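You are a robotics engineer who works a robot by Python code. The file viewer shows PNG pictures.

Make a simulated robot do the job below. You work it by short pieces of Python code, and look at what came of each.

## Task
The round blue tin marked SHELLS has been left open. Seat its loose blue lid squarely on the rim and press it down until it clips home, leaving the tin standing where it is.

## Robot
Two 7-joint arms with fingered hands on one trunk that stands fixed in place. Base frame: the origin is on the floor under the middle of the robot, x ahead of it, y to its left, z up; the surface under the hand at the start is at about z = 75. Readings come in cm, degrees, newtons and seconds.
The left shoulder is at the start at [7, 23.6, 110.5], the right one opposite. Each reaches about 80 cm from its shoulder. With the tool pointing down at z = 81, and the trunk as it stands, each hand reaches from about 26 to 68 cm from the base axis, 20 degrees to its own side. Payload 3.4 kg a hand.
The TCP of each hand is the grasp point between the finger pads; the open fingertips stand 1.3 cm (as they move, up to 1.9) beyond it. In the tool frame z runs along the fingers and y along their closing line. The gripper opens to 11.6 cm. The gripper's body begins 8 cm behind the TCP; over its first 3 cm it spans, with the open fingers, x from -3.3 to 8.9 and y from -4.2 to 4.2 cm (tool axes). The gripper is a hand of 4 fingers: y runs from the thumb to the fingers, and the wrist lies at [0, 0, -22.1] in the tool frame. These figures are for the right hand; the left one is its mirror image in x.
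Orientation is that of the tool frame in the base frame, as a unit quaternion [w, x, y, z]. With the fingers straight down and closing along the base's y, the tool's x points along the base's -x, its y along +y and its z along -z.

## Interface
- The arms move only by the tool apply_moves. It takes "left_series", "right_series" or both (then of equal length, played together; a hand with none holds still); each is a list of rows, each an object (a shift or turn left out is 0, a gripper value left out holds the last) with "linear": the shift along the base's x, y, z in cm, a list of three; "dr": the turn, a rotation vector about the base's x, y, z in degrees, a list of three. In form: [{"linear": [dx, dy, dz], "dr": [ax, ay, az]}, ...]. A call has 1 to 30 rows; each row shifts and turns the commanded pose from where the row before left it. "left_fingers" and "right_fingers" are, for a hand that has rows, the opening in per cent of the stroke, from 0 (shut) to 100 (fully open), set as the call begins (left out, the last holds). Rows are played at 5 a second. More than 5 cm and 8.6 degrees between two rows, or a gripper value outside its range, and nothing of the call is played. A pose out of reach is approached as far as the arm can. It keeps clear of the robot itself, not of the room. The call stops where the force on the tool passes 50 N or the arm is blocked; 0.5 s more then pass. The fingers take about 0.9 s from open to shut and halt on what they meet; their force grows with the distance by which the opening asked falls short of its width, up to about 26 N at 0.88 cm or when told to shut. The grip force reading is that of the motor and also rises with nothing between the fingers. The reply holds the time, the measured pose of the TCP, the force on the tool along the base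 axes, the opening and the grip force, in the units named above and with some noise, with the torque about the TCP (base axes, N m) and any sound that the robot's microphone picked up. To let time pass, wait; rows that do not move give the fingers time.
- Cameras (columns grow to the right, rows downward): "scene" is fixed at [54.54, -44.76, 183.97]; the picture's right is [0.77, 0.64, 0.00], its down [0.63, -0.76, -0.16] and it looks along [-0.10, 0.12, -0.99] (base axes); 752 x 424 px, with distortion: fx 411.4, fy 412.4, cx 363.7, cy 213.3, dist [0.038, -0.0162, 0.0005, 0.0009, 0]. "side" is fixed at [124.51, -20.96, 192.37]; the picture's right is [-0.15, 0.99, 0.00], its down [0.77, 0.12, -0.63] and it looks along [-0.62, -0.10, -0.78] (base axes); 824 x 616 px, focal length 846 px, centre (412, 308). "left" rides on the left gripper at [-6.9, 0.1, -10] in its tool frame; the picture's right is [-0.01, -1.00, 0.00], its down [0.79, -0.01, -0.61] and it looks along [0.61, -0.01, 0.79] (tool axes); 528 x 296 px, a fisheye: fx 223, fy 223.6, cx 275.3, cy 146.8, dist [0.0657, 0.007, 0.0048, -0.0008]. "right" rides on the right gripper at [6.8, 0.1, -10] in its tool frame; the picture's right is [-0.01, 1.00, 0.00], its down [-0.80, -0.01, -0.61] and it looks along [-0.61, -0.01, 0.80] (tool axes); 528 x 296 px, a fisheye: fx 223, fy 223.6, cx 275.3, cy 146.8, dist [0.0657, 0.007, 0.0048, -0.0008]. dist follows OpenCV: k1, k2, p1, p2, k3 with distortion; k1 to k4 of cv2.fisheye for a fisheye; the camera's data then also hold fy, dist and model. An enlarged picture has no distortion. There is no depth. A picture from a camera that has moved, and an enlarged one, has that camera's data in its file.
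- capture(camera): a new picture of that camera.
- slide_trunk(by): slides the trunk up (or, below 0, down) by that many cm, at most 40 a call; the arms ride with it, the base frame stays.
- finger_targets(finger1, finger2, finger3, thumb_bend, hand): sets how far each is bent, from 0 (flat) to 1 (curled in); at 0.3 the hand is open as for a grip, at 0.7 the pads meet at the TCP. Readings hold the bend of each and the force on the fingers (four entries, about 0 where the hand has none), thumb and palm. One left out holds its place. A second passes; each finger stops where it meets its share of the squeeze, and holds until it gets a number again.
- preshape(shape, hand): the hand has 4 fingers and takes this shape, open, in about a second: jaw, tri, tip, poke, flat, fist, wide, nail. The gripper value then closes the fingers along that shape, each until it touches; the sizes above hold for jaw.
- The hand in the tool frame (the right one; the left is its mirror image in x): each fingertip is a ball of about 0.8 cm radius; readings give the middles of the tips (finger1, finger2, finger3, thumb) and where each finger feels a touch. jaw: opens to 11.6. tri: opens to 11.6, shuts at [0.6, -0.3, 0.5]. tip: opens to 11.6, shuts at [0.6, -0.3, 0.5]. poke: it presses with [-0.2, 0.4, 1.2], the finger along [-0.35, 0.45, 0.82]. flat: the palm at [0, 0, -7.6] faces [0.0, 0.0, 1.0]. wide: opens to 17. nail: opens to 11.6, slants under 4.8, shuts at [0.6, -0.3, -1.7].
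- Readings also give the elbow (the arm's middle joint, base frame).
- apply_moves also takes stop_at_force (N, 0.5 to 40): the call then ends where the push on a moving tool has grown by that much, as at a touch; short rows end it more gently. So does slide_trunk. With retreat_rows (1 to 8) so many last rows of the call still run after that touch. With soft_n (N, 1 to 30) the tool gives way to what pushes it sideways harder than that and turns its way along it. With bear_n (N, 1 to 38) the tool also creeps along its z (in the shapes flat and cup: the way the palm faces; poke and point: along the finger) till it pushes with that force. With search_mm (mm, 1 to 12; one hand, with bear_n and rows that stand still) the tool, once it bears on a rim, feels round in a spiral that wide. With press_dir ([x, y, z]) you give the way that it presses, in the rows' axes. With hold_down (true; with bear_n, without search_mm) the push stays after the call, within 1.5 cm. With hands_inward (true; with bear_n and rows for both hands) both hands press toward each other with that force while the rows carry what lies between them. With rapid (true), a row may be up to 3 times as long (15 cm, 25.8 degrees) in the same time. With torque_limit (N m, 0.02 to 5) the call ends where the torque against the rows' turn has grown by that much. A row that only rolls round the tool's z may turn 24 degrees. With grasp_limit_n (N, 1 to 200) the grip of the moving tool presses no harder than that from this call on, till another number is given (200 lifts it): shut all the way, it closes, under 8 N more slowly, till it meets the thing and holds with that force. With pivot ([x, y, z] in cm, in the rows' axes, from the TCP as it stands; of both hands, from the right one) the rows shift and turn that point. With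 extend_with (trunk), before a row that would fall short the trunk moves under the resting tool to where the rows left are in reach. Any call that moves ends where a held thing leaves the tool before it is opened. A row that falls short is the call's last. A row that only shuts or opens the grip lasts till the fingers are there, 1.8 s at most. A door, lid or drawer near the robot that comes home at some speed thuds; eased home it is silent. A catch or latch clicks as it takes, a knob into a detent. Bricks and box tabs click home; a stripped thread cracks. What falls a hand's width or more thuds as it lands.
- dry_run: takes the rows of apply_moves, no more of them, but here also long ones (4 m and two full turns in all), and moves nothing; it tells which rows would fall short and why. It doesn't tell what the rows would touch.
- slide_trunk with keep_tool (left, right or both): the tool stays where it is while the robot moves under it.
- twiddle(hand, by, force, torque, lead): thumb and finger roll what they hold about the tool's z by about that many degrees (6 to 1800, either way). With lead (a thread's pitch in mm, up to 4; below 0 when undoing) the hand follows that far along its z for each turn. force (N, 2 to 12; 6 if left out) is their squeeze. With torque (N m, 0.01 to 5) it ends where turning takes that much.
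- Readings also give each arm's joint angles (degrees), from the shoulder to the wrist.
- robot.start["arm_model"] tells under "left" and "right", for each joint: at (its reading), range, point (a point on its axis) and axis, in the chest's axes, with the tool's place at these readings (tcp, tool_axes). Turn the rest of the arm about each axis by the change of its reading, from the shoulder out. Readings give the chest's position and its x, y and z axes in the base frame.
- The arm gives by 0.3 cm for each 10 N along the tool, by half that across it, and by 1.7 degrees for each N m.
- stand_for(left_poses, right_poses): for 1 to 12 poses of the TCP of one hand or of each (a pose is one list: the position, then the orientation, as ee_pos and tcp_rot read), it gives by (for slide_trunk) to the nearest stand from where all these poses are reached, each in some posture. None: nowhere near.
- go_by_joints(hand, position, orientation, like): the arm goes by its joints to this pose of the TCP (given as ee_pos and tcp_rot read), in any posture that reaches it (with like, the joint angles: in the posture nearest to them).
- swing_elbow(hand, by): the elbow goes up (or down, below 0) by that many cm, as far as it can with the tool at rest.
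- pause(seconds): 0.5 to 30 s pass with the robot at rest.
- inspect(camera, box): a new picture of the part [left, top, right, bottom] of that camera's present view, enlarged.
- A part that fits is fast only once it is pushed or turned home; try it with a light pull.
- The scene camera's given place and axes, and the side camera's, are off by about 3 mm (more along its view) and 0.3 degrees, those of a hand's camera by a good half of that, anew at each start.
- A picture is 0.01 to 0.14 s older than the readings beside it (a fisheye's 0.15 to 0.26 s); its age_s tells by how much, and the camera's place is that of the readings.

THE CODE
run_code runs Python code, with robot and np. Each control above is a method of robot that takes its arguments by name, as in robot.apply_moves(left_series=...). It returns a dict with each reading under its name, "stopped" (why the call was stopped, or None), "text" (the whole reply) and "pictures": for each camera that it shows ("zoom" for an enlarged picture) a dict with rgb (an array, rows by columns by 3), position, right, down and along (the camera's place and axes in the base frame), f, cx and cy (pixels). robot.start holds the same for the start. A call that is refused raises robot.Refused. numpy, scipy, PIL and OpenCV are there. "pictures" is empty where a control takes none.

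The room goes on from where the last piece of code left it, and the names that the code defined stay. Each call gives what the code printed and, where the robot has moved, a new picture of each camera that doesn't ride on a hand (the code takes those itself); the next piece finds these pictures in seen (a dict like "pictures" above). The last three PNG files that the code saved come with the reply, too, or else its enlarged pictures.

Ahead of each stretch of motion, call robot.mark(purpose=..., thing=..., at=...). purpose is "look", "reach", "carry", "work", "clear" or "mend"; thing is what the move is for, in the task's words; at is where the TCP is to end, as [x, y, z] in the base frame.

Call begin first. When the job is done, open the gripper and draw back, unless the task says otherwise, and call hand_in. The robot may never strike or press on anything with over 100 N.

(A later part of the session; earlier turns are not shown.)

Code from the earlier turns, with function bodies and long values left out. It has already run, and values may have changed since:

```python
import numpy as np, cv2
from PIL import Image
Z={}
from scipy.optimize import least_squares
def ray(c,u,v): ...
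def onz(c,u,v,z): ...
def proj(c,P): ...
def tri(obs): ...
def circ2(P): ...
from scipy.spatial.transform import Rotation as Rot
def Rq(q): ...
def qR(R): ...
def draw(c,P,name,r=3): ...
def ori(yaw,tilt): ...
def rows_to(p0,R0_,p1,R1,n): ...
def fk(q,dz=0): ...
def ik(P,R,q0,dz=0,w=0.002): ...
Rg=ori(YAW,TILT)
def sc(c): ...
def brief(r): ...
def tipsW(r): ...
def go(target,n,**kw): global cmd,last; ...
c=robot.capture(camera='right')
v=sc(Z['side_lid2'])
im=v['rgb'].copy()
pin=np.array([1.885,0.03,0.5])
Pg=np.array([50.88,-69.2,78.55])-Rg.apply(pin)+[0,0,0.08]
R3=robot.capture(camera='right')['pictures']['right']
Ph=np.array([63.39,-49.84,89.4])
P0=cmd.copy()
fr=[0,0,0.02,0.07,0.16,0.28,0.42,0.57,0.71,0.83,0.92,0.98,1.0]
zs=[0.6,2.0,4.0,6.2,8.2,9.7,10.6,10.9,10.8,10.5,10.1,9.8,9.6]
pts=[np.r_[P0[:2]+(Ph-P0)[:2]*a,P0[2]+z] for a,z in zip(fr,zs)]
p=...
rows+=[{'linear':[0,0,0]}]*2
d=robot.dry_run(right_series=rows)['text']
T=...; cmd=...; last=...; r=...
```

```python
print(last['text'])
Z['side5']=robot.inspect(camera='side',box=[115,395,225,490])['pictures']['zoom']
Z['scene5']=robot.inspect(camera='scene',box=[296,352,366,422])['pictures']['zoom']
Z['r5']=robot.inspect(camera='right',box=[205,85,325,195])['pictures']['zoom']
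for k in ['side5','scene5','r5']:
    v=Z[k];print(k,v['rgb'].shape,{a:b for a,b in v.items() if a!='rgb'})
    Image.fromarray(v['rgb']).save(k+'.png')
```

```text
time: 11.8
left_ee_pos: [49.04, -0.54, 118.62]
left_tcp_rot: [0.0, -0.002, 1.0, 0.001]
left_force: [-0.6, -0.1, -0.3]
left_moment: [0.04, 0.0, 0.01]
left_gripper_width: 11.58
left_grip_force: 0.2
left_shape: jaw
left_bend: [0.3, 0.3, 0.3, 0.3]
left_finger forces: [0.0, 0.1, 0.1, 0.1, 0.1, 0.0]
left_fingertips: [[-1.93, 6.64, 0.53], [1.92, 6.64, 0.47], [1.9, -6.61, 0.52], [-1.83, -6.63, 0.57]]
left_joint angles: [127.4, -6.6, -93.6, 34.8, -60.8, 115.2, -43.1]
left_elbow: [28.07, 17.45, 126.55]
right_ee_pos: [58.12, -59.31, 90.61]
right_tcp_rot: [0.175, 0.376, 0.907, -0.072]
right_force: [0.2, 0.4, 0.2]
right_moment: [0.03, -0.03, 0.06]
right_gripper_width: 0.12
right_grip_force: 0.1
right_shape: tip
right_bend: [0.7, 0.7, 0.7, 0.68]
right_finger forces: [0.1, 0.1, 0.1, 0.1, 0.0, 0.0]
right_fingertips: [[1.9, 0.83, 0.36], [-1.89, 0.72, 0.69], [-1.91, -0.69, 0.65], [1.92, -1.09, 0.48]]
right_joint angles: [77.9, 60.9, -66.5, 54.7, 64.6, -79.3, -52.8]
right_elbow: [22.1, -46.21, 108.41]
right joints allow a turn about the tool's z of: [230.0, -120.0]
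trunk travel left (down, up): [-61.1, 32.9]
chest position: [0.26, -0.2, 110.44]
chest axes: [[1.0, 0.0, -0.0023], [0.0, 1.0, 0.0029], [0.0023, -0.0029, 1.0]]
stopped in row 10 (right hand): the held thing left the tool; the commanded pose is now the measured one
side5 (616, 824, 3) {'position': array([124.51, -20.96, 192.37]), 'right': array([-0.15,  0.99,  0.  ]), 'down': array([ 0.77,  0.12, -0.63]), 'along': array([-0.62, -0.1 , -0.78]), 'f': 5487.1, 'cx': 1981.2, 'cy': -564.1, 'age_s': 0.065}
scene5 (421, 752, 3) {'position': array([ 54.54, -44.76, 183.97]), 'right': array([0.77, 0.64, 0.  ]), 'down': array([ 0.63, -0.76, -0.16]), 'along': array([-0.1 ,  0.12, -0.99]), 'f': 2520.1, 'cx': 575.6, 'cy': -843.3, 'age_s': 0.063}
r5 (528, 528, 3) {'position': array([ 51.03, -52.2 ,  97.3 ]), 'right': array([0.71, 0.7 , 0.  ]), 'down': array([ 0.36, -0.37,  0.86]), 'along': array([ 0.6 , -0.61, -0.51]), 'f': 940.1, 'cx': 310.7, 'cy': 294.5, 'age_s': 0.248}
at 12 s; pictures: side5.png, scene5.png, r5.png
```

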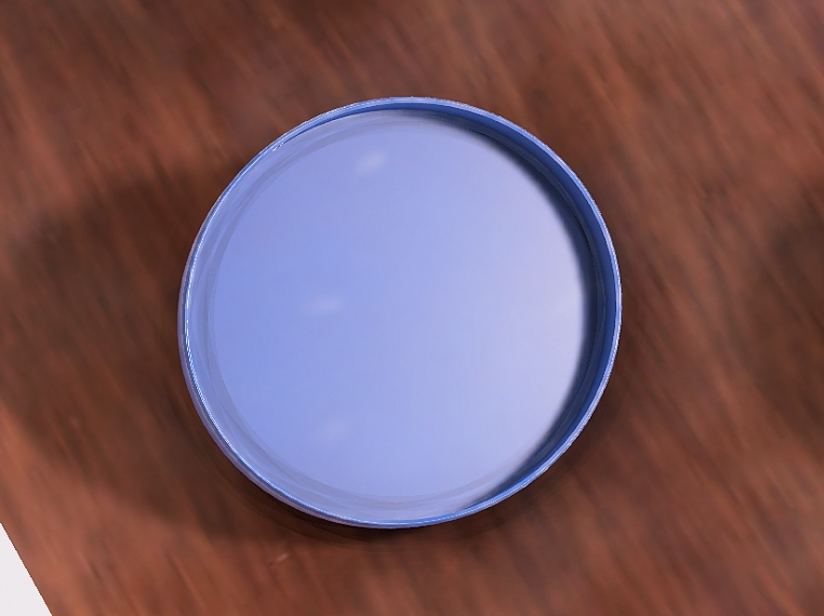

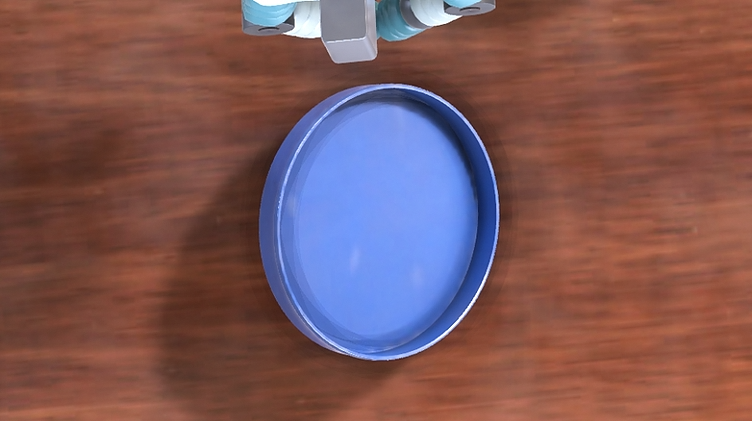

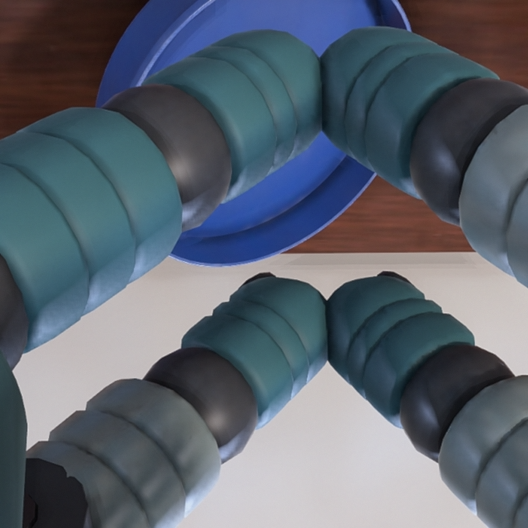

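```python
import time
time.sleep(2.5)
a=robot.inspect(camera='side',box=[115,395,225,490])['pictures']['zoom']
b=robot.inspect(camera='scene',box=[296,352,366,422])['pictures']['zoom']
print(np.abs(a['rgb'].astype(int)-Z['side5']['rgb']).mean(),np.abs(b['rgb'].astype(int)-Z['scene5']['rgb']).mean())
Z['side6']=a;Z['scene6']=b
Image.fromarray(a['rgb']).save('side6.png');Image.fromarray(b['rgb']).save('scene6.png')
R6=robot.capture(camera='right')['pictures']['right']
Image.fromarray(R6['rgb']).resize((1056,592),Image.LANCZOS).save('r6.png')
```

```text
0.7991885743706132 0.8289870453664864
at 12 s; pictures: side6.png, scene6.png, r6.png
```

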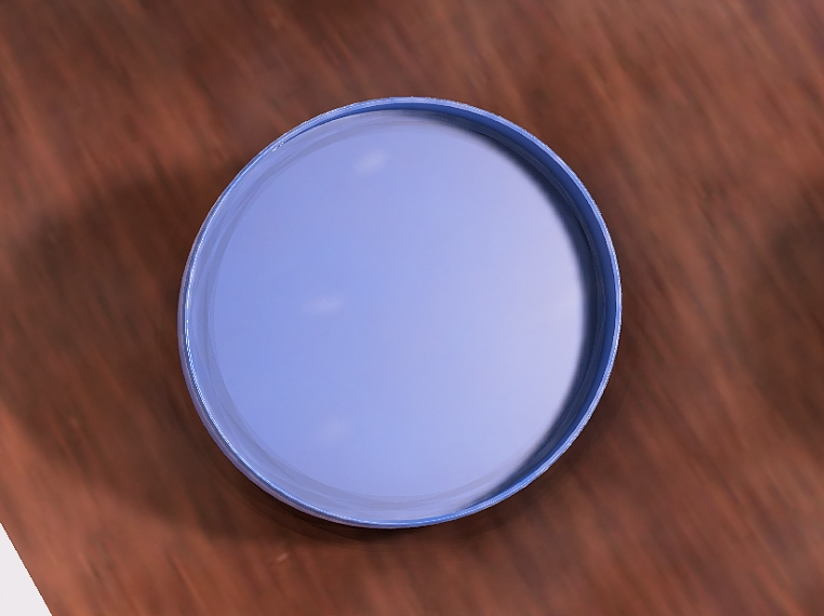

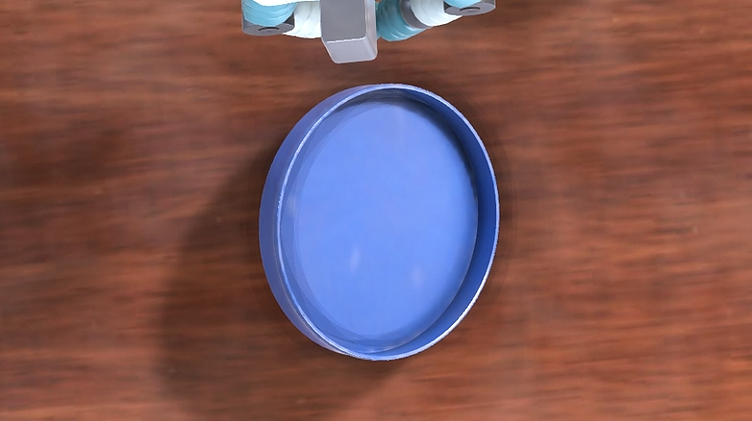

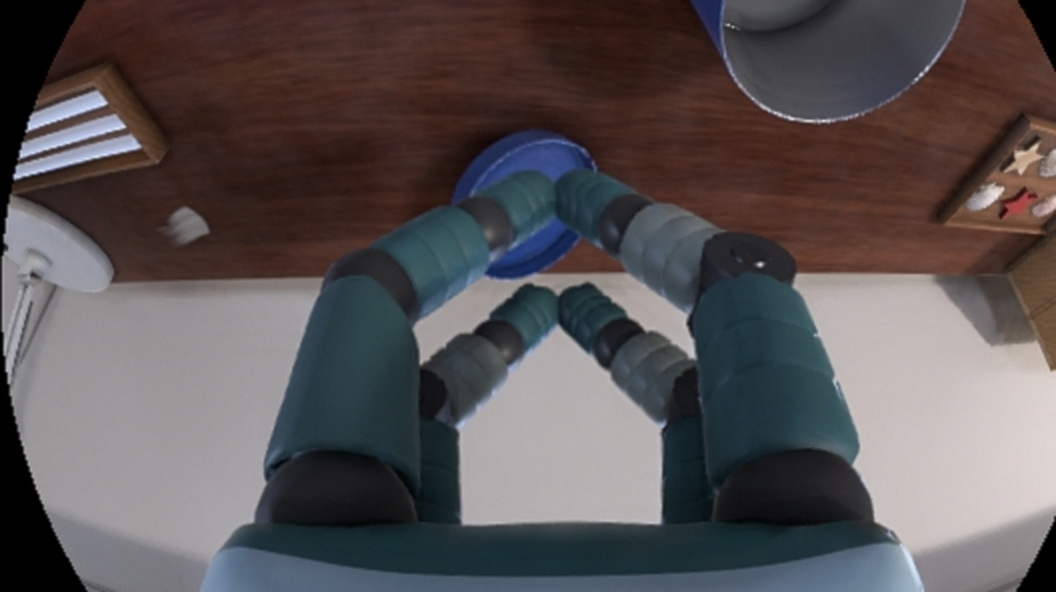

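```python
def scn(c):
    c=dict(c);c['position']=c['position']+np.array([0.11,0.96,0]);return c
def circle_res(c,pts,C,n,R):
    out=[]
    for u,v in pts:
        d=ray(c,u,v);t=((C-c['position'])@n)/(d@n)
        out.append(np.linalg.norm(c['position']+t*d-C)-R)
    return out
def nvec(a,b):
    n=np.array([a,b,1.]);return n/np.linalg.norm(n)
rs=[(184,320),(195,250),(230,187),(280,139),(340,108),(410,96),(480,110),(550,150),(600,210),(622,290),(612,368),(575,442),(520,492),(460,518),(390,528),(320,515),(250,476),(200,405)]
rc=[(277,235),(285,180),(310,125),(350,93),(392,84),(440,97),(478,135),(499,205),(490,270),(460,320),(420,350),(380,360),(335,349),(298,312)]
def f(x):
    return np.r_[circle_res(sc(Z['side6']),rs,x[:3],nvec(*x[3:5]),x[5]),circle_res(scn(Z['scene6']),rc,x[:3],nvec(*x[3:5]),x[5])]
o=least_squares(f,[66,-68,79,0.4,0.3,5.08])
print(o.x,np.std(o.fun));n=nvec(*o.x[3:5]);print(n,np.degrees(np.arccos(n[2])),np.degrees(np.arctan2(n[1],n[0])))
LC,LN=o.x[:3].copy(),n.copy()
sh=np.array([6.98,-23.64]);print(np.linalg.norm(LC[:2]-sh),np.degrees(np.arctan2(*(LC[:2]-sh)[::-1])))
# room outline
S=seen
for name,p in [('table front edge',[(77,148),(620,102)]),('table back',[(300,421),(560,423)]),('board',[(255,277),(449,262),(437,173),(250,189)]),('tray',[(88,355),(226,341),(226,374),(88,387)]),('shell tray',[(471,333),(537,327),(545,376),(476,383)])]:
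    print(name,[onz(scn(S['scene']),*q,75.1)[:2] for q in p])
print('wall base',onz(R6,150,138,75.1),onz(R6,400,136,75.1))
print('panel top edge?',[onz(sc(S['side']),*q,75.1) for q in [(0,285),(180,616)]])
```

```text
[ 65.28 -68.16  78.76   0.4    0.57   5.05] 0.036555215559216765
[0.33 0.47 0.82] 34.87715542152792 55.03991414291719
73.35947337557043 -37.366643318509915
table front edge [array([-28.04, -66.  ]), array([78.04, 38.87])]
table back [array([ 64.18, -79.89]), array([113.23, -39.49])]
board [array([ 32.24, -61.18]), array([ 68.85, -25.86]), array([51.67, -8.94]), array([ 15.49, -44.65])]
tray [array([  13.02, -101.81]), array([ 37.33, -77.66]), array([ 42.72, -83.44]), array([  18.49, -107.06])]
shell tray [array([ 84.04, -36.49]), array([ 95.93, -24.6 ]), array([104.25, -32.94]), array([ 92.16, -45.26])]
wall base [ 57.18 -93.51  75.1 ] [ 91.65 -58.59  75.1 ]
panel top edge? [array([  36.51, -111.25,   75.1 ]), array([ 89.31, -59.11,  75.1 ])]
at 12 s; pictures: none, as the robot has not moved
```

```python
Pc=np.array(last['right_ee_pos']);Rc=Rq(last['right_tcp_rot'])
def tool2w(p,P=None,R=None):
    return (Pc if P is None else P)+(Rc if R is None else R).apply(p)
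v=sc(robot.inspect(camera='side',box=[170,200,330,400])['pictures']['zoom']);Z['side_h7']=v
im=cv2.resize(v['rgb'],None,fx=2,fy=2,interpolation=cv2.INTER_CUBIC)
def line(im,c,A,col,k=2):
    U=(proj(c,A)*k).astype(int)
    for a,b in zip(U[:-1],U[1:]): cv2.line(im,tuple(map(int,a)),tuple(map(int,b)),col,1)
for x in [-6,-4,-2,0,2,4,6,8,10]:
    line(im,v,tool2w([[x,0,2],[x,0,-28]]),(255,0,0) if x else (255,255,0))
for z in range(0,-30,-4):
    line(im,v,tool2w([[-6,0,z],[10,0,z]]),(0,255,0))
Image.fromarray(im[:,300:1350]).save('hand_grid.png')
a=robot.inspect(camera='side',box=[260,215,570,520])['pictures']['zoom'];Z['side_b']=a
b=robot.inspect(camera='scene',box=[230,140,470,290])['pictures']['zoom'];Z['scene_b']=b
Image.fromarray(a['rgb']).save('side_b.png');Image.fromarray(b['rgb']).save('scene_b.png')
```

```text
at 12 s; pictures: hand_grid.png, side_b.png, scene_b.png
```

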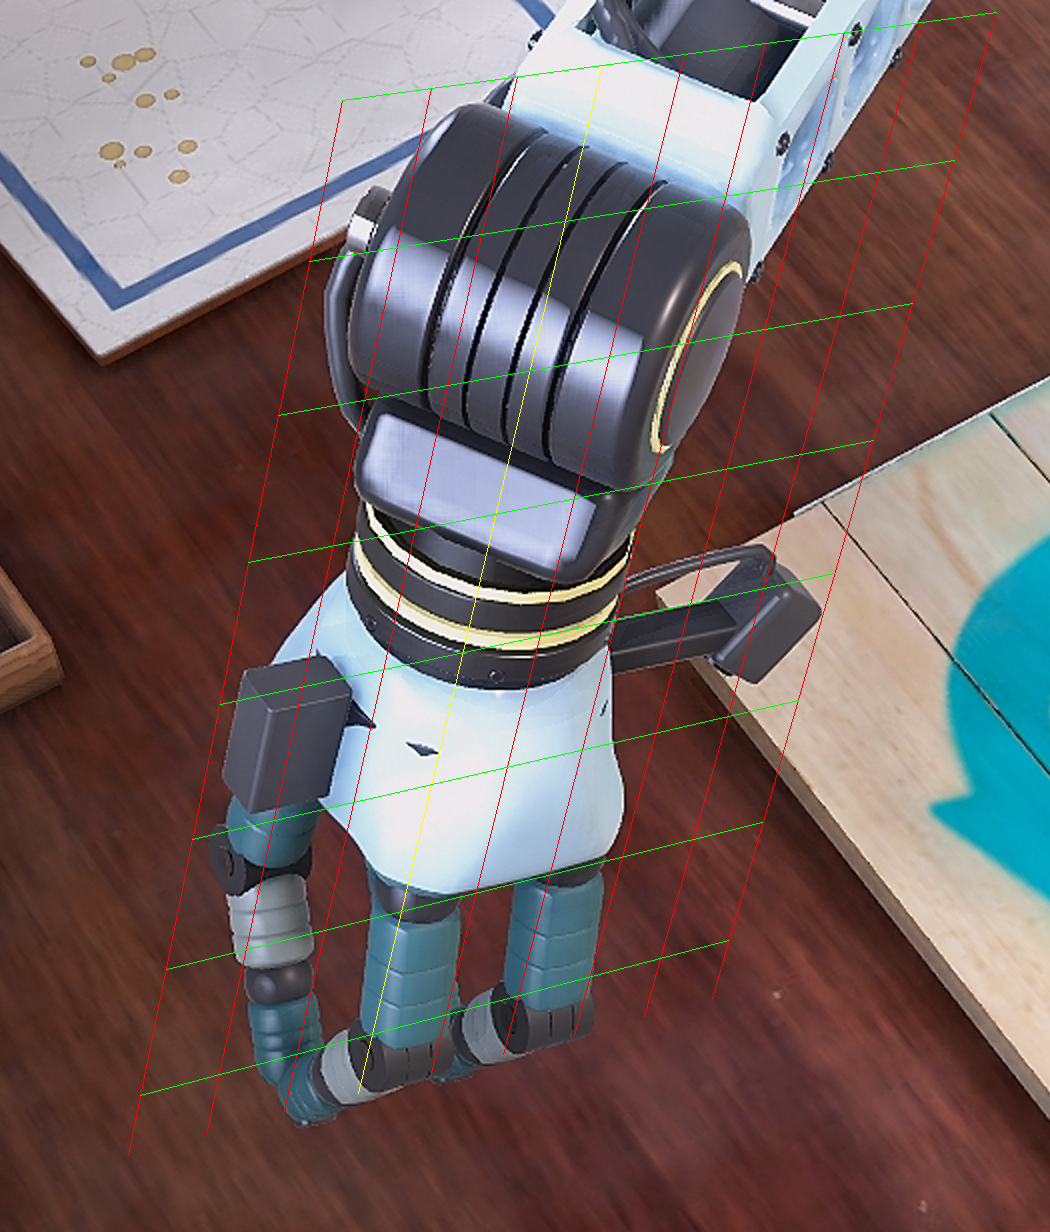

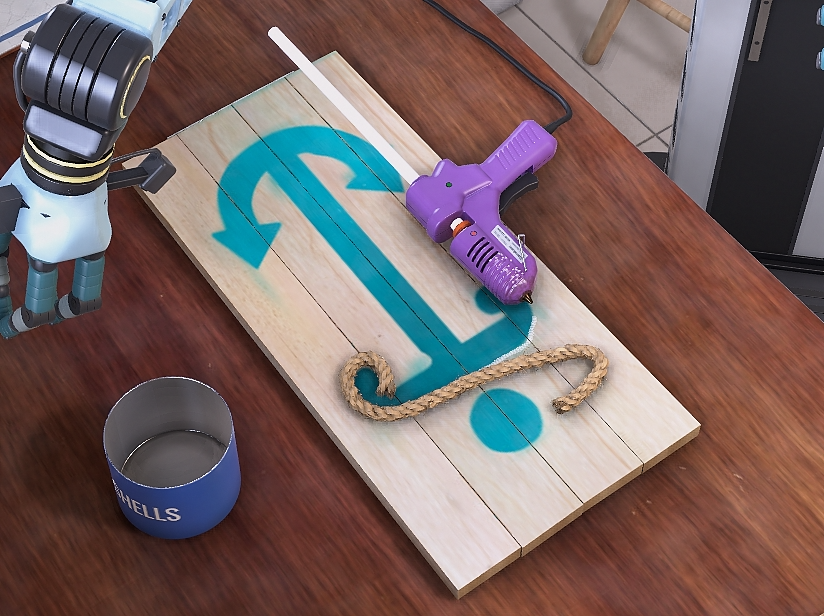

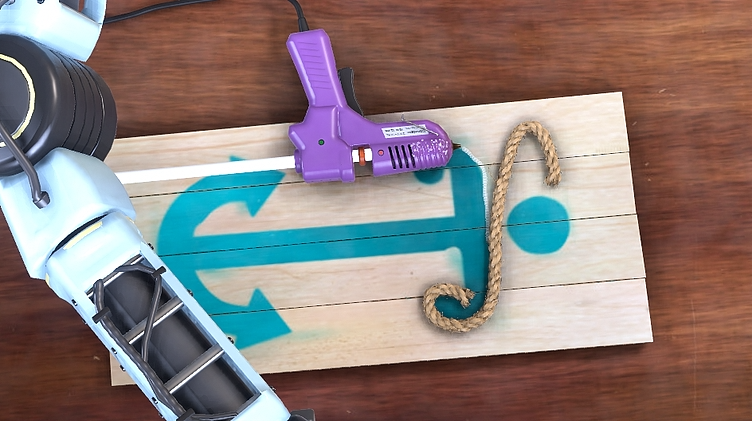

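```python
A=sc(Z['side_b']);B=scn(Z['scene_b'])
for name,a,b in [('gun dot',(448,185),(321,142)),('nozzle',(531,301),(460,147)),('handle end',(538,128),(308,35)),('board corner',(457,590),(652,342)),('board corner2',(700,423),(622,92)),('rope',(348,378),(428,305)),('red dot',(473,234),(381,152))]:
    print(name,tri([(A,*a),(B,*b)]))
print('stick end',tri([(sc(robot.start['pictures']['side']),347,231),(scn(robot.start['pictures']['scene']),234,206)]))
print('board corner3',onz(A,130,186,76.8),onz(A,336,51,76.8))
```

```text
gun dot (array([ 33.62, -31.81,  80.42]), [np.float64(0.06556418277255592), np.float64(0.06556418277255321)])
nozzle (array([ 43.52, -23.68,  79.  ]), [np.float64(0.04781014817838689), np.float64(0.04781014817838919)])
handle end (array([ 26.19, -24.92,  80.59]), [np.float64(0.12157226731209317), np.float64(0.12157226731209761)])
board corner (array([ 68.52, -26.21,  76.75]), [np.float64(0.02191580232684927), np.float64(0.021915802326843082)])
board corner2 (array([51.8 , -9.39, 77.19]), [np.float64(0.05318604577958412), np.float64(0.05318604577959166)])
rope (array([ 50.57, -37.1 ,  75.3 ]), [np.float64(0.4652184561998442), np.float64(0.46521845619983465)])
red dot (array([ 38.44, -29.03,  80.38]), [np.float64(0.07356686927497558), np.float64(0.07356686927497393)])
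stick end (array([ 16.56, -50.55,  78.57]), [np.float64(0.05653980425116168), np.float64(0.05653980425116097)])
board corner3 [ 35.12 -59.62  76.8 ] [ 16.35 -44.81  76.8 ]
at 12 s; pictures: none, as the robot has not moved
```

```python
TIN=np.array([62.1,-48.78]);ZT=75.1;ZR=82.9
def unit(v): v=np.array(v,float);return v/np.linalg.norm(v)
def lidframe(n):
    u=unit(np.array([0,0,1.])-n*n[2]);rr=np.cross(n,u);return u,rr
def frame(y,z):
    y=unit(y);z=unit(z-y*(z@y));return Rot.from_matrix(np.array([np.cross(y,z),y,z]).T)
def pinch_pose(C,n,al=27,depth=0.6):
    u,rr=lidframe(n);a=np.radians(al)
    R=frame(-u,rr*np.cos(a)-n*np.sin(a))
    return C+4.97*u-depth*n-R.apply([1.9,0,0.45]),R
def env_pose(C,n,al=-5,zc=-0.6,depth=0.85):
    u,rr=lidframe(n);a=np.radians(al)
    z=-u*np.cos(a)-n*np.sin(a)
    R=frame(np.cross([0,0,1.],z),z)
    return C-depth*n-R.apply([1.9,0,zc]),R
def spheres(w):
    S=[]
    for x in (1.9,-1.9):
        for sg in (1,-1):
            S+=[((x,sg*w,0.5),0.85),((x,sg*(w+5.3)/2,-2),0.95),((x,sg*5.3,-4.3),1.05),((x,sg*4,-6),1.0)]
            S+=[((x,sg*2.8,-9),1.5),((x*0.8,sg*2.4,-11.5),1.7)]
    S+=[((7.7,0,-11.1),2.0),((5,0,-11),1.0),((-4.4,0,-9.5),1.3),((-4.4,0,-11.5),1.3),((0,0,-15),3.6),((0,0,-18.5),4.2),((0,0,-22.1),5.0)]
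    return S
def clear(P,R,w=6.6,q=None,dz=0):
    pts=[(P+R.apply(p),r) for p,r in spheres(w)]
    if q is not None:
        j=fk(q,dz)[2]
        pts+=[(j[5]+(j[3]-j[5])*a,5.0) for a in np.linspace(0,1,7)]
    out={'table':99,'tin':99,'board':99,'gun':99,'wall':99}
    e1=unit([33.4,33.4]);e2=np.array([e1[1],-e1[0]])
    for p,r in pts:
        out['table']=min(out['table'],p[2]-r-ZT)
        d=np.hypot(max(0,np.linalg.norm(p[:2]-TIN)-4.85),max(0,p[2]-ZR))-r;out['tin']=min(out['tin'],d)
        t=p[:2]@e1;s_=p[:2]@e2
        d=np.linalg.norm([max(0,-20.5-t,t-30),max(0,43-s_,s_-67),max(0,p[2]-76.9)])-r;out['board']=min(out['board'],d)
        d=np.linalg.norm([max(0,-25-t,t-15),max(0,35-s_,s_-50.5),max(0,p[2]-80.8)])-r;out['gun']=min(out['gun'],d)
        out['wall']=min(out['wall'],104.5-s_-r)
    return {k:round(float(v),1) for k,v in out.items()}
qn=np.array(last['right_joint angles'])
LC2=LC+[0,0,0.3]
for dz in (-10,-14):
    print('dz',dz)
    P1,R1_=pinch_pose(LC2,LN);q,e=ik(P1,R1_,qn,dz);print('pinch',P1,q,round(e,2),clear(P1,R1_,2.3,q,dz))
    for dl in (30,40,50):
        n2=Rot.from_euler('z',-dl,degrees=True).apply(LN);C2=np.array([51,-63,LC2[2]])
        P2,R2_=pinch_pose(C2,n2);q2,e=ik(P2,R2_,q,dz);print(dl,'set',P2,q2,round(e,2),clear(P2,R2_,2.3,q2,dz))
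        P3,R3_=env_pose(C2,n2);q3,e=ik(P3,R3_,q2,dz);print(dl,'env',P3,q3,round(e,2),clear(P3,R3_,6.6,q3,dz))
    for az in (175,190,200):
        z=np.array([-np.cos(np.radians(az))*np.cos(np.radians(5)),-np.sin(np.radians(az))*np.cos(np.radians(5)),-np.sin(np.radians(5))])
        R4_=frame(-np.cross([0,0,1.],z),z);P4=np.r_[TIN,ZR-1.4+0.85]-R4_.apply([1.9,0,-0.6])
        for sg in (1,-1):
            q0=q3.copy();q0[6]+=sg*180
            q4,e=ik(P4,R4_,q0,dz);print(az,sg,'tin',P4,q4,round(e,2),clear(P4,R4_,6.6,q4,dz))
```

```text
dz -10
pinch [ 63.75 -71.16  82.96] [ 71.94  60.84 -78.41  49.5   19.76 -39.87 -50.78] 0.0 {'table': 4.0, 'tin': 6.4, 'board': 10.5, 'gun': 9.7, 'wall': 6.8}
30 set [ 48.17 -64.83  82.96] [ 67.94  76.49 -80.06  91.61  17.23 -91.62 -25.09] 0.0 {'table': 4.0, 'tin': 8.1, 'board': 2.6, 'gun': 9.2, 'wall': 21.6}
30 env [ 51.89 -62.58  79.71] [ 71.89  82.39 -91.68  45.94 -13.56  59.24  -1.16] 0.0 {'table': 1.5, 'tin': 8.1, 'board': 6.8, 'gun': 10.6, 'wall': 16.0}
40 set [ 47.9  -64.31  82.96] [  68.9    69.29  -78.92   83.47   18.1  -100.27  -23.37] 0.0 {'table': 4.0, 'tin': 6.7, 'board': 2.6, 'gun': 9.2, 'wall': 21.8}
40 env [ 51.95 -62.75  79.71] [ 63.2   90.45 -83.42  62.59 -15.34  42.13   6.32] 0.0 {'table': 1.5, 'tin': 7.1, 'board': 5.6, 'gun': 10.9, 'wall': 16.1}
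50 set [ 47.72 -63.75  82.96] [  70.21   61.69  -77.97   72.89   18.56 -106.95  -21.88] 0.0 {'table': 4.0, 'tin': 5.2, 'board': 2.7, 'gun': 9.1, 'wall': 22.1}
50 env [ 51.98 -62.91  79.71] [ 52.32  95.63 -74.96  74.59 -16.21  26.36  14.11] 0.0 {'table': 1.5, 'tin': 6.2, 'board': 3.8, 'gun': 10.9, 'wall': 16.5}
175 1 tin [ 62.53 -48.82  80.4 ] [  1.65  57.86  -6.52  90.69 -22.57  -9.15 171.  ] 0.0 {'table': 0.4, 'tin': 0.3, 'board': 0.4, 'gun': -1.7, 'wall': 20.2}
175 -1 tin [ 62.53 -48.82  80.4 ] [  43.17   78.8   -68.66   90.7   -56.24  -25.63 -128.54] 0.0 {'table': 0.4, 'tin': 0.3, 'board': 0.4, 'gun': 3.1, 'wall': 20.2}
190 1 tin [ 62.53 -48.7   80.4 ] [  6.91  64.06 -12.9   79.61  -8.81  14.36 162.41] 0.0 {'table': 0.4, 'tin': 0.3, 'board': 0.4, 'gun': 0.5, 'wall': 19.2}
190 -1 tin [ 62.53 -48.7   80.4 ] [   4.74   55.     -0.88   79.63  -45.22   18.22 -171.  ] 0.0 {'table': 0.4, 'tin': 0.3, 'board': 0.4, 'gun': -1.7, 'wall': 19.2}
200 1 tin [ 62.51 -48.63  80.4 ] [ 32.27  72.62 -48.88  68.4   14.96  31.41 150.27] 0.0 {'table': 0.4, 'tin': 0.3, 'board': 0.9, 'gun': 3.8, 'wall': 18.8}
200 -1 tin [ 62.51 -48.63  80.4 ] [  12.87   47.72    5.91   68.44  -56.08   40.25 -171.  ] 0.01 {'table': 0.4, 'tin': 0.3, 'board': 0.6, 'gun': -2.8, 'wall': 18.8}
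dz -14
pinch [ 63.75 -71.16  82.96] [ 75.9   62.8  -77.11  52.59  23.23 -43.22 -57.11] 0.0 {'table': 4.0, 'tin': 6.4, 'board': 10.1, 'gun': 7.5, 'wall': 6.8}
30 set [ 48.17 -64.83  82.96] [ 72.49  78.01 -78.81  93.61  18.5  -94.   -30.24] 0.0 {'table': 4.0, 'tin': 8.1, 'board': 2.6, 'gun': 7.6, 'wall': 21.6}
30 env [ 51.89 -62.58  79.71] [-43.01 110.08  -5.85  49.59  25.67  60.98 -12.61] 0.01 {'table': 1.5, 'tin': 8.1, 'board': 6.8, 'gun': 12.6, 'wall': 16.0}
40 set [ 47.9  -64.31  82.96] [  73.37   70.74  -78.02   85.54   18.43 -102.82  -28.16] 0.0 {'table': 4.0, 'tin': 6.7, 'board': 2.6, 'gun': 7.4, 'wall': 21.8}
40 env [ 51.95 -62.75  79.71] [ 63.56  92.99 -76.82  65.24 -24.55  44.2   15.26] 0.0 {'table': 1.5, 'tin': 7.1, 'board': 5.6, 'gun': 9.2, 'wall': 16.1}
50 set [ 47.72 -63.75  82.96] [  74.65   63.16  -77.51   75.11   18.18 -109.65  -26.33] 0.0 {'table': 4.0, 'tin': 5.2, 'board': 2.7, 'gun': 7.0, 'wall': 22.1}
50 env [ 51.98 -62.91  79.71] [ 116.02   99.45 -121.19   76.96  130.22  -34.16 -141.47] 0.01 {'table': 1.5, 'tin': 6.2, 'board': 3.8, 'gun': 7.5, 'wall': 16.5}
175 1 tin [ 62.53 -48.82  80.4 ] [  99.09   81.71 -125.23   95.17  131.54   27.52   52.43] 0.0 {'table': 0.4, 'tin': 0.3, 'board': 0.4, 'gun': 3.3, 'wall': 20.2}
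175 -1 tin [ 62.53 -48.82  80.4 ] [  85.15   82.7  -109.63   95.18  -47.78  -26.05 -130.52] 0.01 {'table': 0.4, 'tin': 0.3, 'board': 0.4, 'gun': 3.1, 'wall': 20.2}
190 1 tin [ 62.53 -48.7   80.4 ] [  4.57  66.03  -6.27  84.3  148.91 -12.74   6.47] 0.01 {'table': 0.4, 'tin': 0.3, 'board': 0.4, 'gun': -1.5, 'wall': 19.2}
190 -1 tin [ 62.53 -48.7   80.4 ] [   4.39   65.3    -5.34   84.3   -34.36   13.12 -171.  ] 0.01 {'table': 0.4, 'tin': 0.3, 'board': 0.4, 'gun': -1.7, 'wall': 19.2}
200 1 tin [ 62.51 -48.63  80.4 ] [ 135.97   96.13 -146.     93.45  163.    -16.23    8.12] 6.77 {'table': 0.4, 'tin': 0.3, 'board': 0.9, 'gun': 5.6, 'wall': 18.8}
200 -1 tin [ 62.51 -48.63  80.4 ] [  11.98   59.87   -3.39   73.54  -41.29   32.97 -171.  ] 0.01 {'table': 0.4, 'tin': 0.3, 'board': 0.6, 'gun': -2.6, 'wall': 18.8}
at 12 s; pictures: none, as the robot has not moved
```

```python
def pose(r=None):
    r=last if r is None else r
    return np.array(r['right_ee_pos']),Rq(r['right_tcp_rot'])
def path_rows(p0,R0_,way):
    rows=[]
    for p,R in way:
        rows.append({'linear':[float(x) for x in np.array(p)-p0],'dr':[float(x) for x in (R*R0_.inv()).as_rotvec(degrees=True)]});p0,R0_=np.array(p),R
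    return rows
def ease(n): 
    t=np.arange(1,n+1)/n;return 0.5*t+0.5*(3*t*t-2*t**3)
def seg(p0,R0_,p1,R1,n,e=True):
    rv=(R1*R0_.inv()).as_rotvec()
    return [(p0+(np.array(p1)-p0)*a,Rot.from_rotvec(rv*a)*R0_) for a in (ease(n) if e else np.arange(1,n+1)/n)]
def minclear(way,w):
    cs=[clear(p,R,w) for p,R in way];return {k:min(c[k] for c in cs) for k in cs[0]}
P1,Rp1=pinch_pose(LC2,LN);u1,rr1=lidframe(LN)
Ppre1=P1+4.0*LN-1.5*rr1
robot.mark(purpose='mend',thing='blue lid',at=[float(x) for x in P1])
last=r=robot.slide_trunk(by=-10,keep_tool='right');brief(r);print(r['chest position'])
cp,cR=pose()
way=seg(cp,cR,Ppre1,Rp1,10);print(Ppre1,minclear(way,2.3))
rows=path_rows(cp,cR,way)+[{'linear':[0,0,0]}]
d=robot.dry_run(right_series=rows)['text'];print(d)
if 'fall short' not in d:
    last=r=robot.apply_moves(right_series=rows,right_fingers=27);cp,cR=Ppre1,Rp1
    brief(r);print(tipsW(r))
    R7=robot.capture(camera='right')['pictures']['right']
    Image.fromarray(R7['rgb']).resize((1056,592),Image.LANCZOS).save('r7.png')
```

```text
time 14.9
stopped None
right_ee_pos [58.14, -59.31, 90.5]
right_tcp_rot [0.174, 0.376, 0.907, -0.072]
right_force [-0.6, -0.6, 0.0]
right_moment [-0.01, -0.02, -0.03]
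right_gripper_width 0.02
right_grip_force 12.4
right_bend [0.72, 0.71, 0.71, 0.71]
right_finger forces [0.1, 0.0, 0.0, 0.1, 0.0, 0.0]
right_fingertips [[1.86, 0.56, 0.39], [-1.89, 0.5, 0.5], [-1.82, -0.48, 0.44], [1.87, -0.66, 0.4]]
right_joint angles [91.8, 56.8, -66.5, 48.4, 61.6, -90.5, -58.3]
[]
[0.39, -0.25, 100.55]
[ 63.83 -68.43  86.25] {'table': 7.3, 'tin': 5.2, 'board': 13.2, 'gun': 21.4, 'wall': 8.7}
every row is in reach
right fingertips at the last pose, as now bent (base frame): [[63.0, -68.7, 84.5], [65.6, -68.1, 87.2], [65.1, -68.8, 87.8], [62.5, -69.4, 85.1]]
time 17.4
stopped None
right_ee_pos [63.87, -68.4, 86.24]
right_tcp_rot [0.398, 0.094, 0.823, -0.394]
right_force [-0.3, 0.4, 0.4]
right_moment [0.02, 0.03, 0.0]
right_gripper_width 3.06
right_grip_force 0.1
right_bend [0.59, 0.59, 0.59, 0.6]
right_finger forces [0.1, 0.0, 0.0, 0.0, 0.0, 0.1]
right_fingertips [[1.84, 2.38, 0.52], [-1.95, 2.44, 0.46], [-1.81, -2.36, 0.5], [1.95, -2.24, 0.54]]
right_joint angles [75.2, 65.1, -78.7, 61.5, 20.4, -48.7, -51.4]
["right joints allow a turn about the tool's z of: [360.0, -130.0]"]
[[ 64.06 -67.47  83.34]
 [ 66.58 -66.78  86.09]
 [ 64.26 -70.06  88.73]
 [ 61.84 -70.61  85.9 ]]
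at 17 s; pictures: scene, side, r7.png
```

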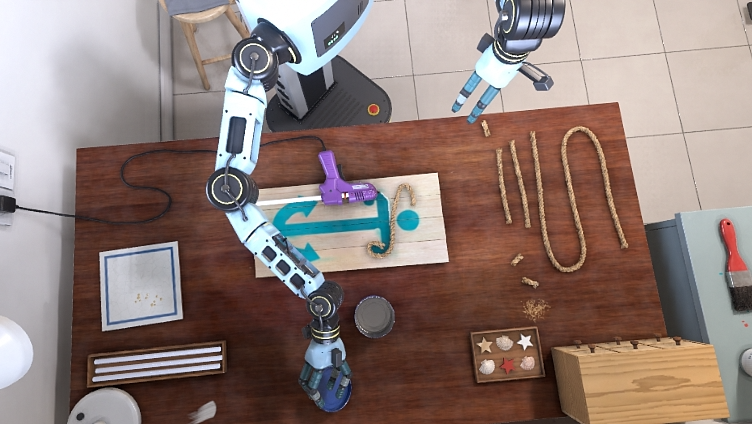

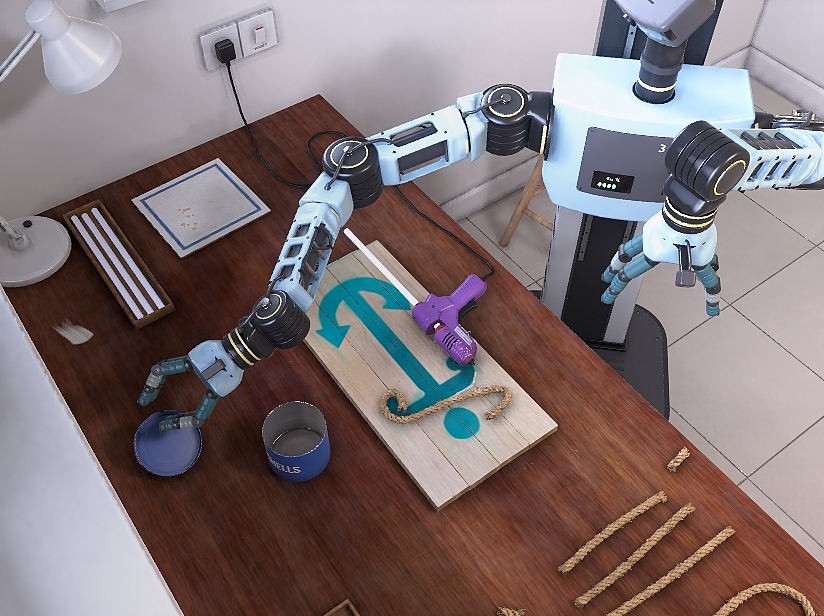

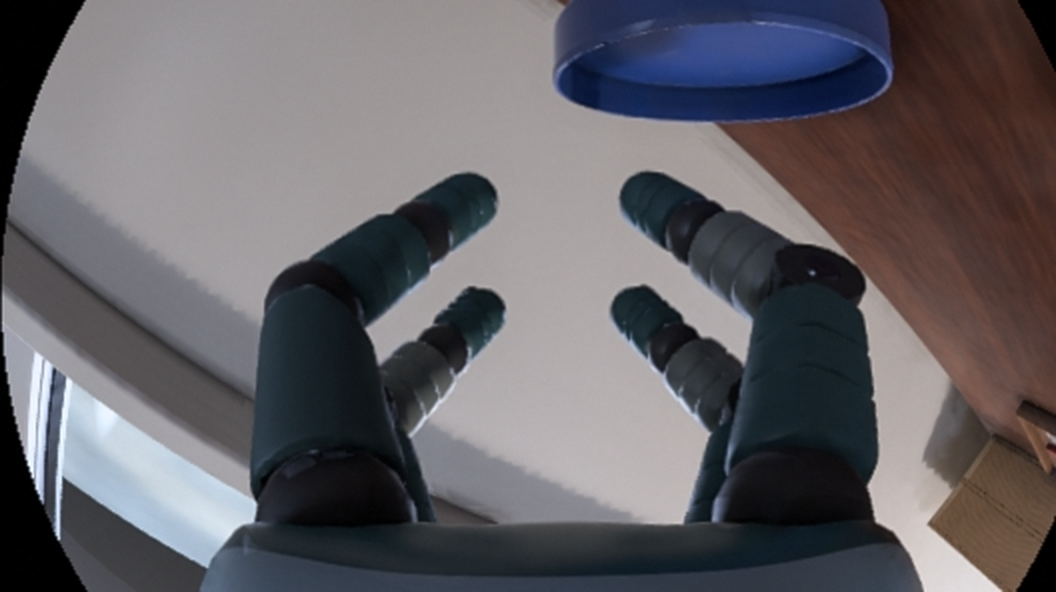

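```python
def hc(c):
    c=dict(c);c['position']=c['position']-0.2*c['right'];return c
Z['r7']=robot.inspect(camera='right',box=[268,0,456,75])['pictures']['zoom']
v=hc(Z['r7']);print(v['rgb'].shape,v['f'],v['cx'],v['cy'])
def ring(C,n,R,m=90):
    a=unit(np.cross(n,[1,0.1,0.05]));b=np.cross(n,a);t=np.linspace(0,2*np.pi,m)
    return C+R*(np.outer(np.cos(t),a)+np.outer(np.sin(t),b))
im=cv2.resize(v['rgb'],None,fx=2,fy=2,interpolation=cv2.INTER_CUBIC)
Image.fromarray(im).save('r7z_raw.png')
line(im,v,ring(LC2,LN,5.07),(255,0,0));line(im,v,ring(LC2-1.6*LN,LN,5.07),(0,255,0))
Image.fromarray(im).save('r7z.png')
```

```text
(528, 528, 3) 448.1 16.5 544.9
at 17 s; pictures: r7z_raw.png, r7z.png
```

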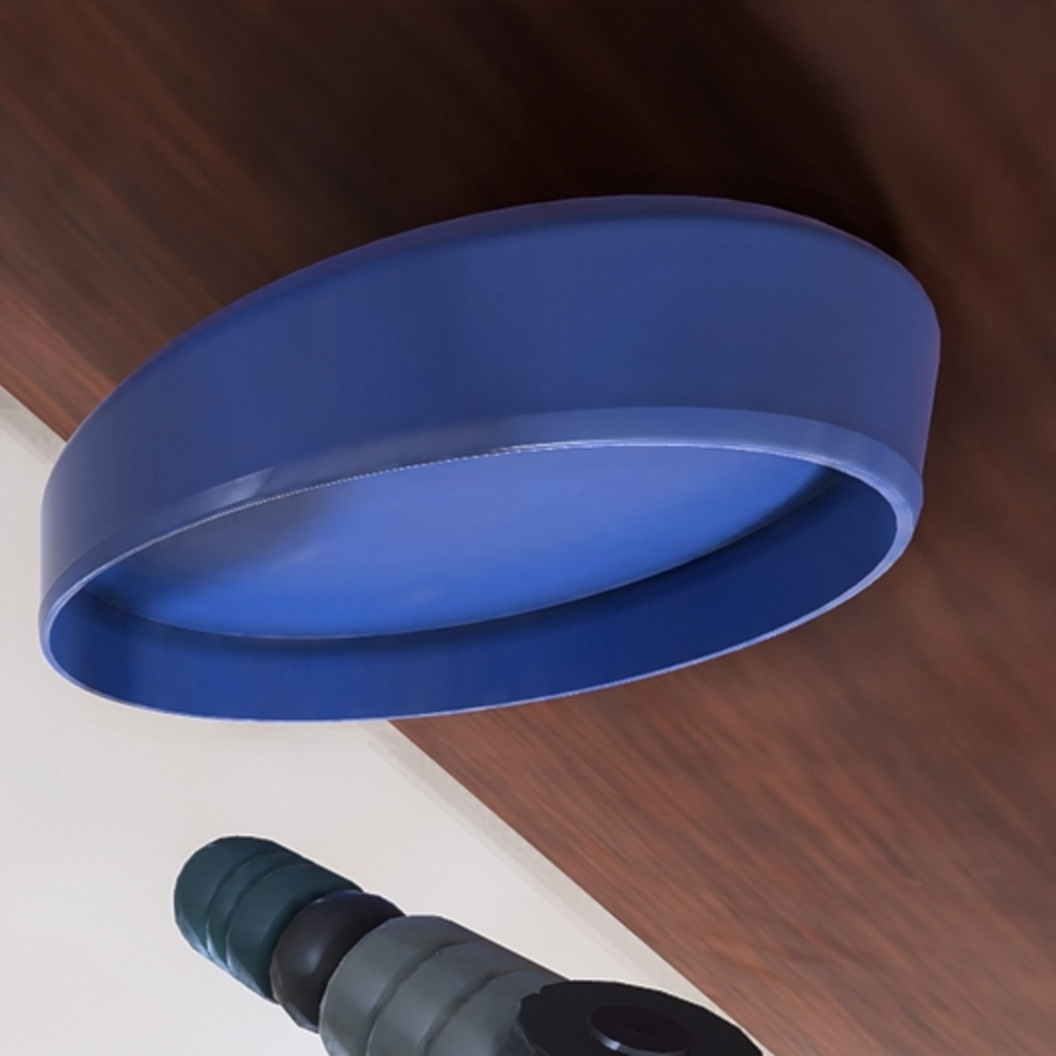

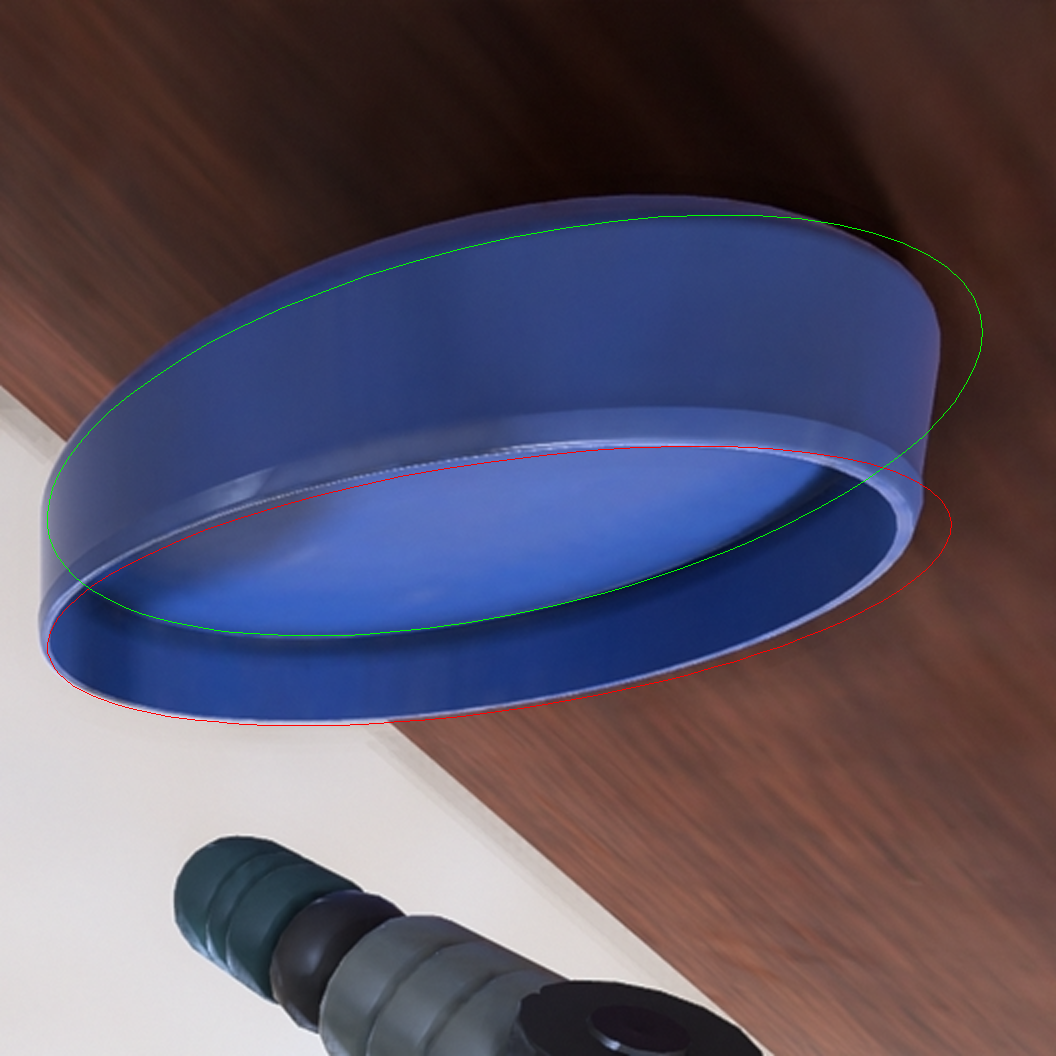

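```python
from scipy.spatial import cKDTree
def pix_res(c,pts,C,n,R):
    U=proj(c,ring(C,n,R,3000));d,_=cKDTree(U).query(np.array(pts,float))
    return d/c['f']*((C-c['position'])@c['along'])
rp=np.array([(46,640),(65,595),(130,548),(220,512),(330,481),(450,457),(600,442),(740,445),(840,464),(890,492),(905,522),(890,562),(830,608),(730,652),(600,688),(450,712),(300,720),(170,712),(90,691),(55,666)])/2
def f(x):
    n=nvec(*x[3:5])
    return np.r_[pix_res(v,rp,x[:3],n,4.93),0.3*np.array(circle_res(sc(Z['side6']),rs,x[:3],n,5.03)),0.2*np.array(circle_res(scn(Z['scene6']),rc,x[:3],n,5.03))]
o=least_squares(f,np.r_[LC2,LN[:2]/LN[2]],diff_step=1e-4)
LC3,LN3=o.x[:3],nvec(*o.x[3:5]);print(LC3,LN3,np.degrees(np.arccos(LN3[2])),np.sqrt(np.mean(o.fun[:20]**2)))
P1b,_=pinch_pose(LC3,LN3,depth=0.62)
u3,rr3=lidframe(LN3)
P1b=LC3+4.97*u3-0.62*LN3-Rp1.apply([1.9,0,0.45])
print(P1,P1b)
if np.linalg.norm(P1b-P1)<0.6:
    robot.mark(purpose='mend',thing='blue lid',at=[float(x) for x in P1b])
    way=seg(cp,cR,P1b,Rp1,6)
    last=r=robot.apply_moves(right_series=path_rows(cp,cR,way)+[{'linear':[0,0,0]}],stop_at_force=3);cp=P1b
    brief(r)
    R8=robot.capture(camera='right')['pictures']['right']
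    Image.fromarray(R8['rgb']).resize((1056,592),Image.LANCZOS).save('r8.png')
    Z['side8']=robot.inspect(camera='side',box=[115,370,245,490])['pictures']['zoom'];Image.fromarray(Z['side8']['rgb']).save('side8.png')
```

```text
[ 65.28 -68.37  79.03] [0.32 0.47 0.83] 34.41136744527211 0.02860780770180802
[ 63.75 -71.16  82.96] [ 63.79 -71.43  82.89]
time 19.7
stopped None
right_ee_pos [63.86, -71.5, 83.01]
right_tcp_rot [0.399, 0.094, 0.823, -0.394]
right_force [0.6, 0.2, 0.2]
right_moment [-0.02, -0.04, 0.01]
right_gripper_width 3.06
right_grip_force 0.1
right_bend [0.59, 0.59, 0.59, 0.6]
right_finger forces [0.1, 0.0, 0.0, 0.0, 0.0, 0.0]
right_fingertips [[1.84, 2.38, 0.52], [-1.95, 2.44, 0.46], [-1.81, -2.36, 0.5], [1.95, -2.24, 0.54]]
right_joint angles [72.1, 61.7, -78.9, 50.5, 19.5, -40.0, -50.2]
["right joints allow a turn about the tool's z of: [360.0, -140.0]"]
at 20 s; pictures: scene, side, r8.png, side8.png
```

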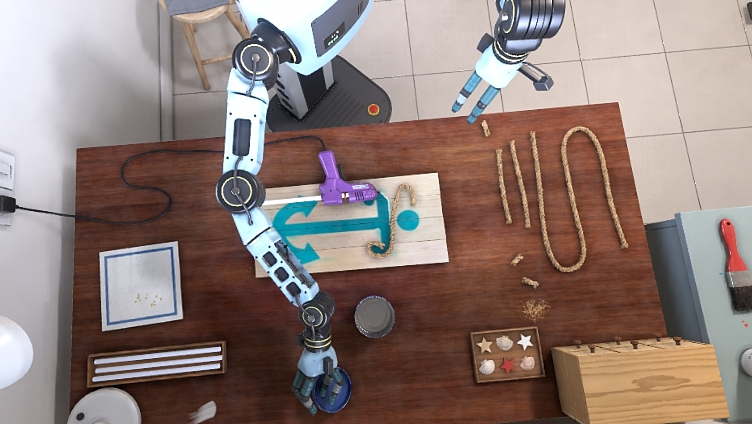

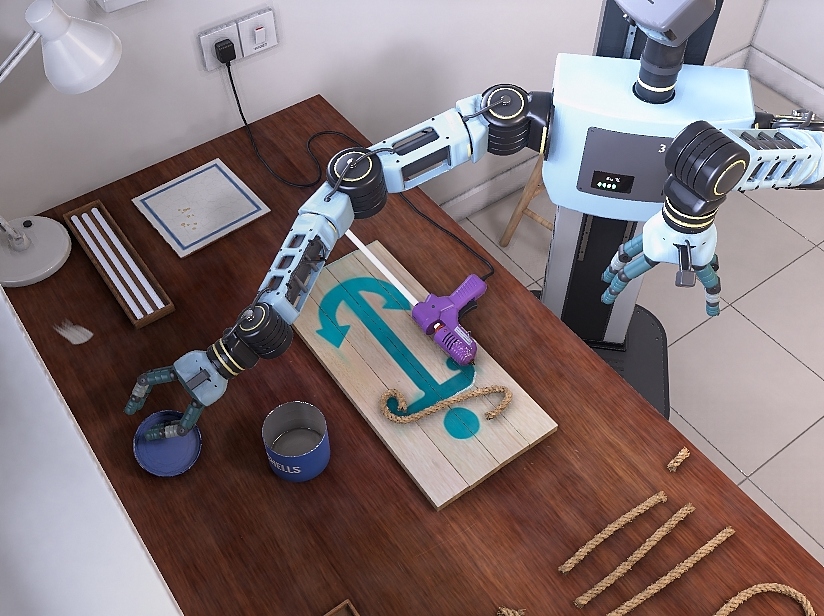

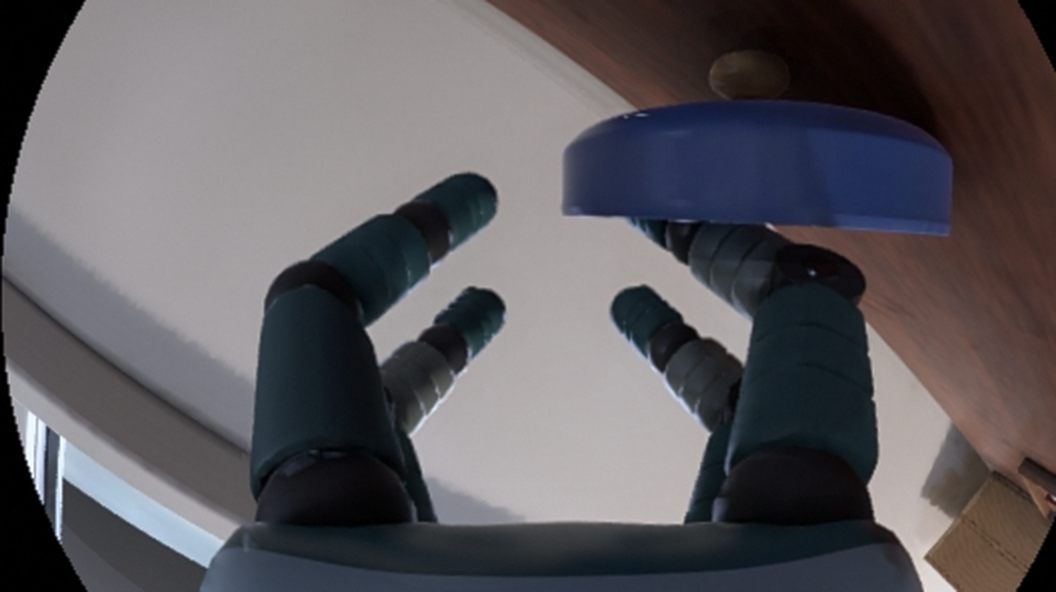

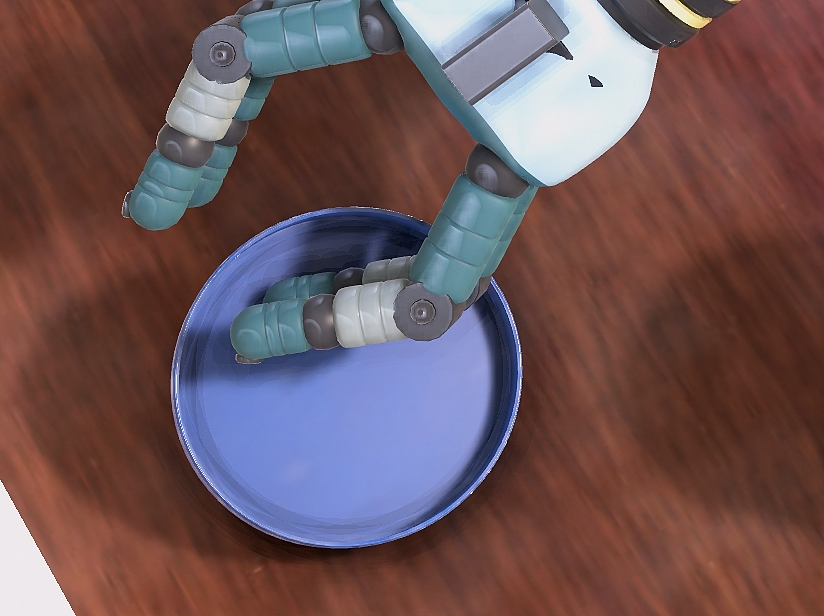

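```python
Z['r8']=robot.inspect(camera='right',box=[215,15,485,140])['pictures']['zoom']
v=hc(Z['r8'])
im=cv2.resize(v['rgb'],None,fx=2,fy=2,interpolation=cv2.INTER_CUBIC)
line(im,v,ring(LC3,LN3,5.07),(255,0,0));line(im,v,ring(LC3-1.6*LN3,LN3,5.07),(0,255,0))
Image.fromarray(im).save('r8z.png')
rs8=[(172,385),(182,325),(215,268),(270,225),(340,207),(400,214),(510,315),(522,375),(510,440),(470,497),(410,536),(340,548),(270,532),(215,490),(183,440)]
v2=sc(Z['side8']);im=v2['rgb'].copy();line(im,v2,ring(LC3,LN3,5.05),(255,0,0),1);Image.fromarray(im).save('side8.png')
Z['scene8']=robot.inspect(camera='scene',box=[296,352,366,422])['pictures']['zoom']
v3=scn(Z['scene8']);im=v3['rgb'].copy();line(im,v3,ring(LC,LN,5.05),(255,0,0),1);Image.fromarray(im).save('scene8.png')
```

```text
at 20 s; pictures: r8z.png, side8.png, scene8.png
```

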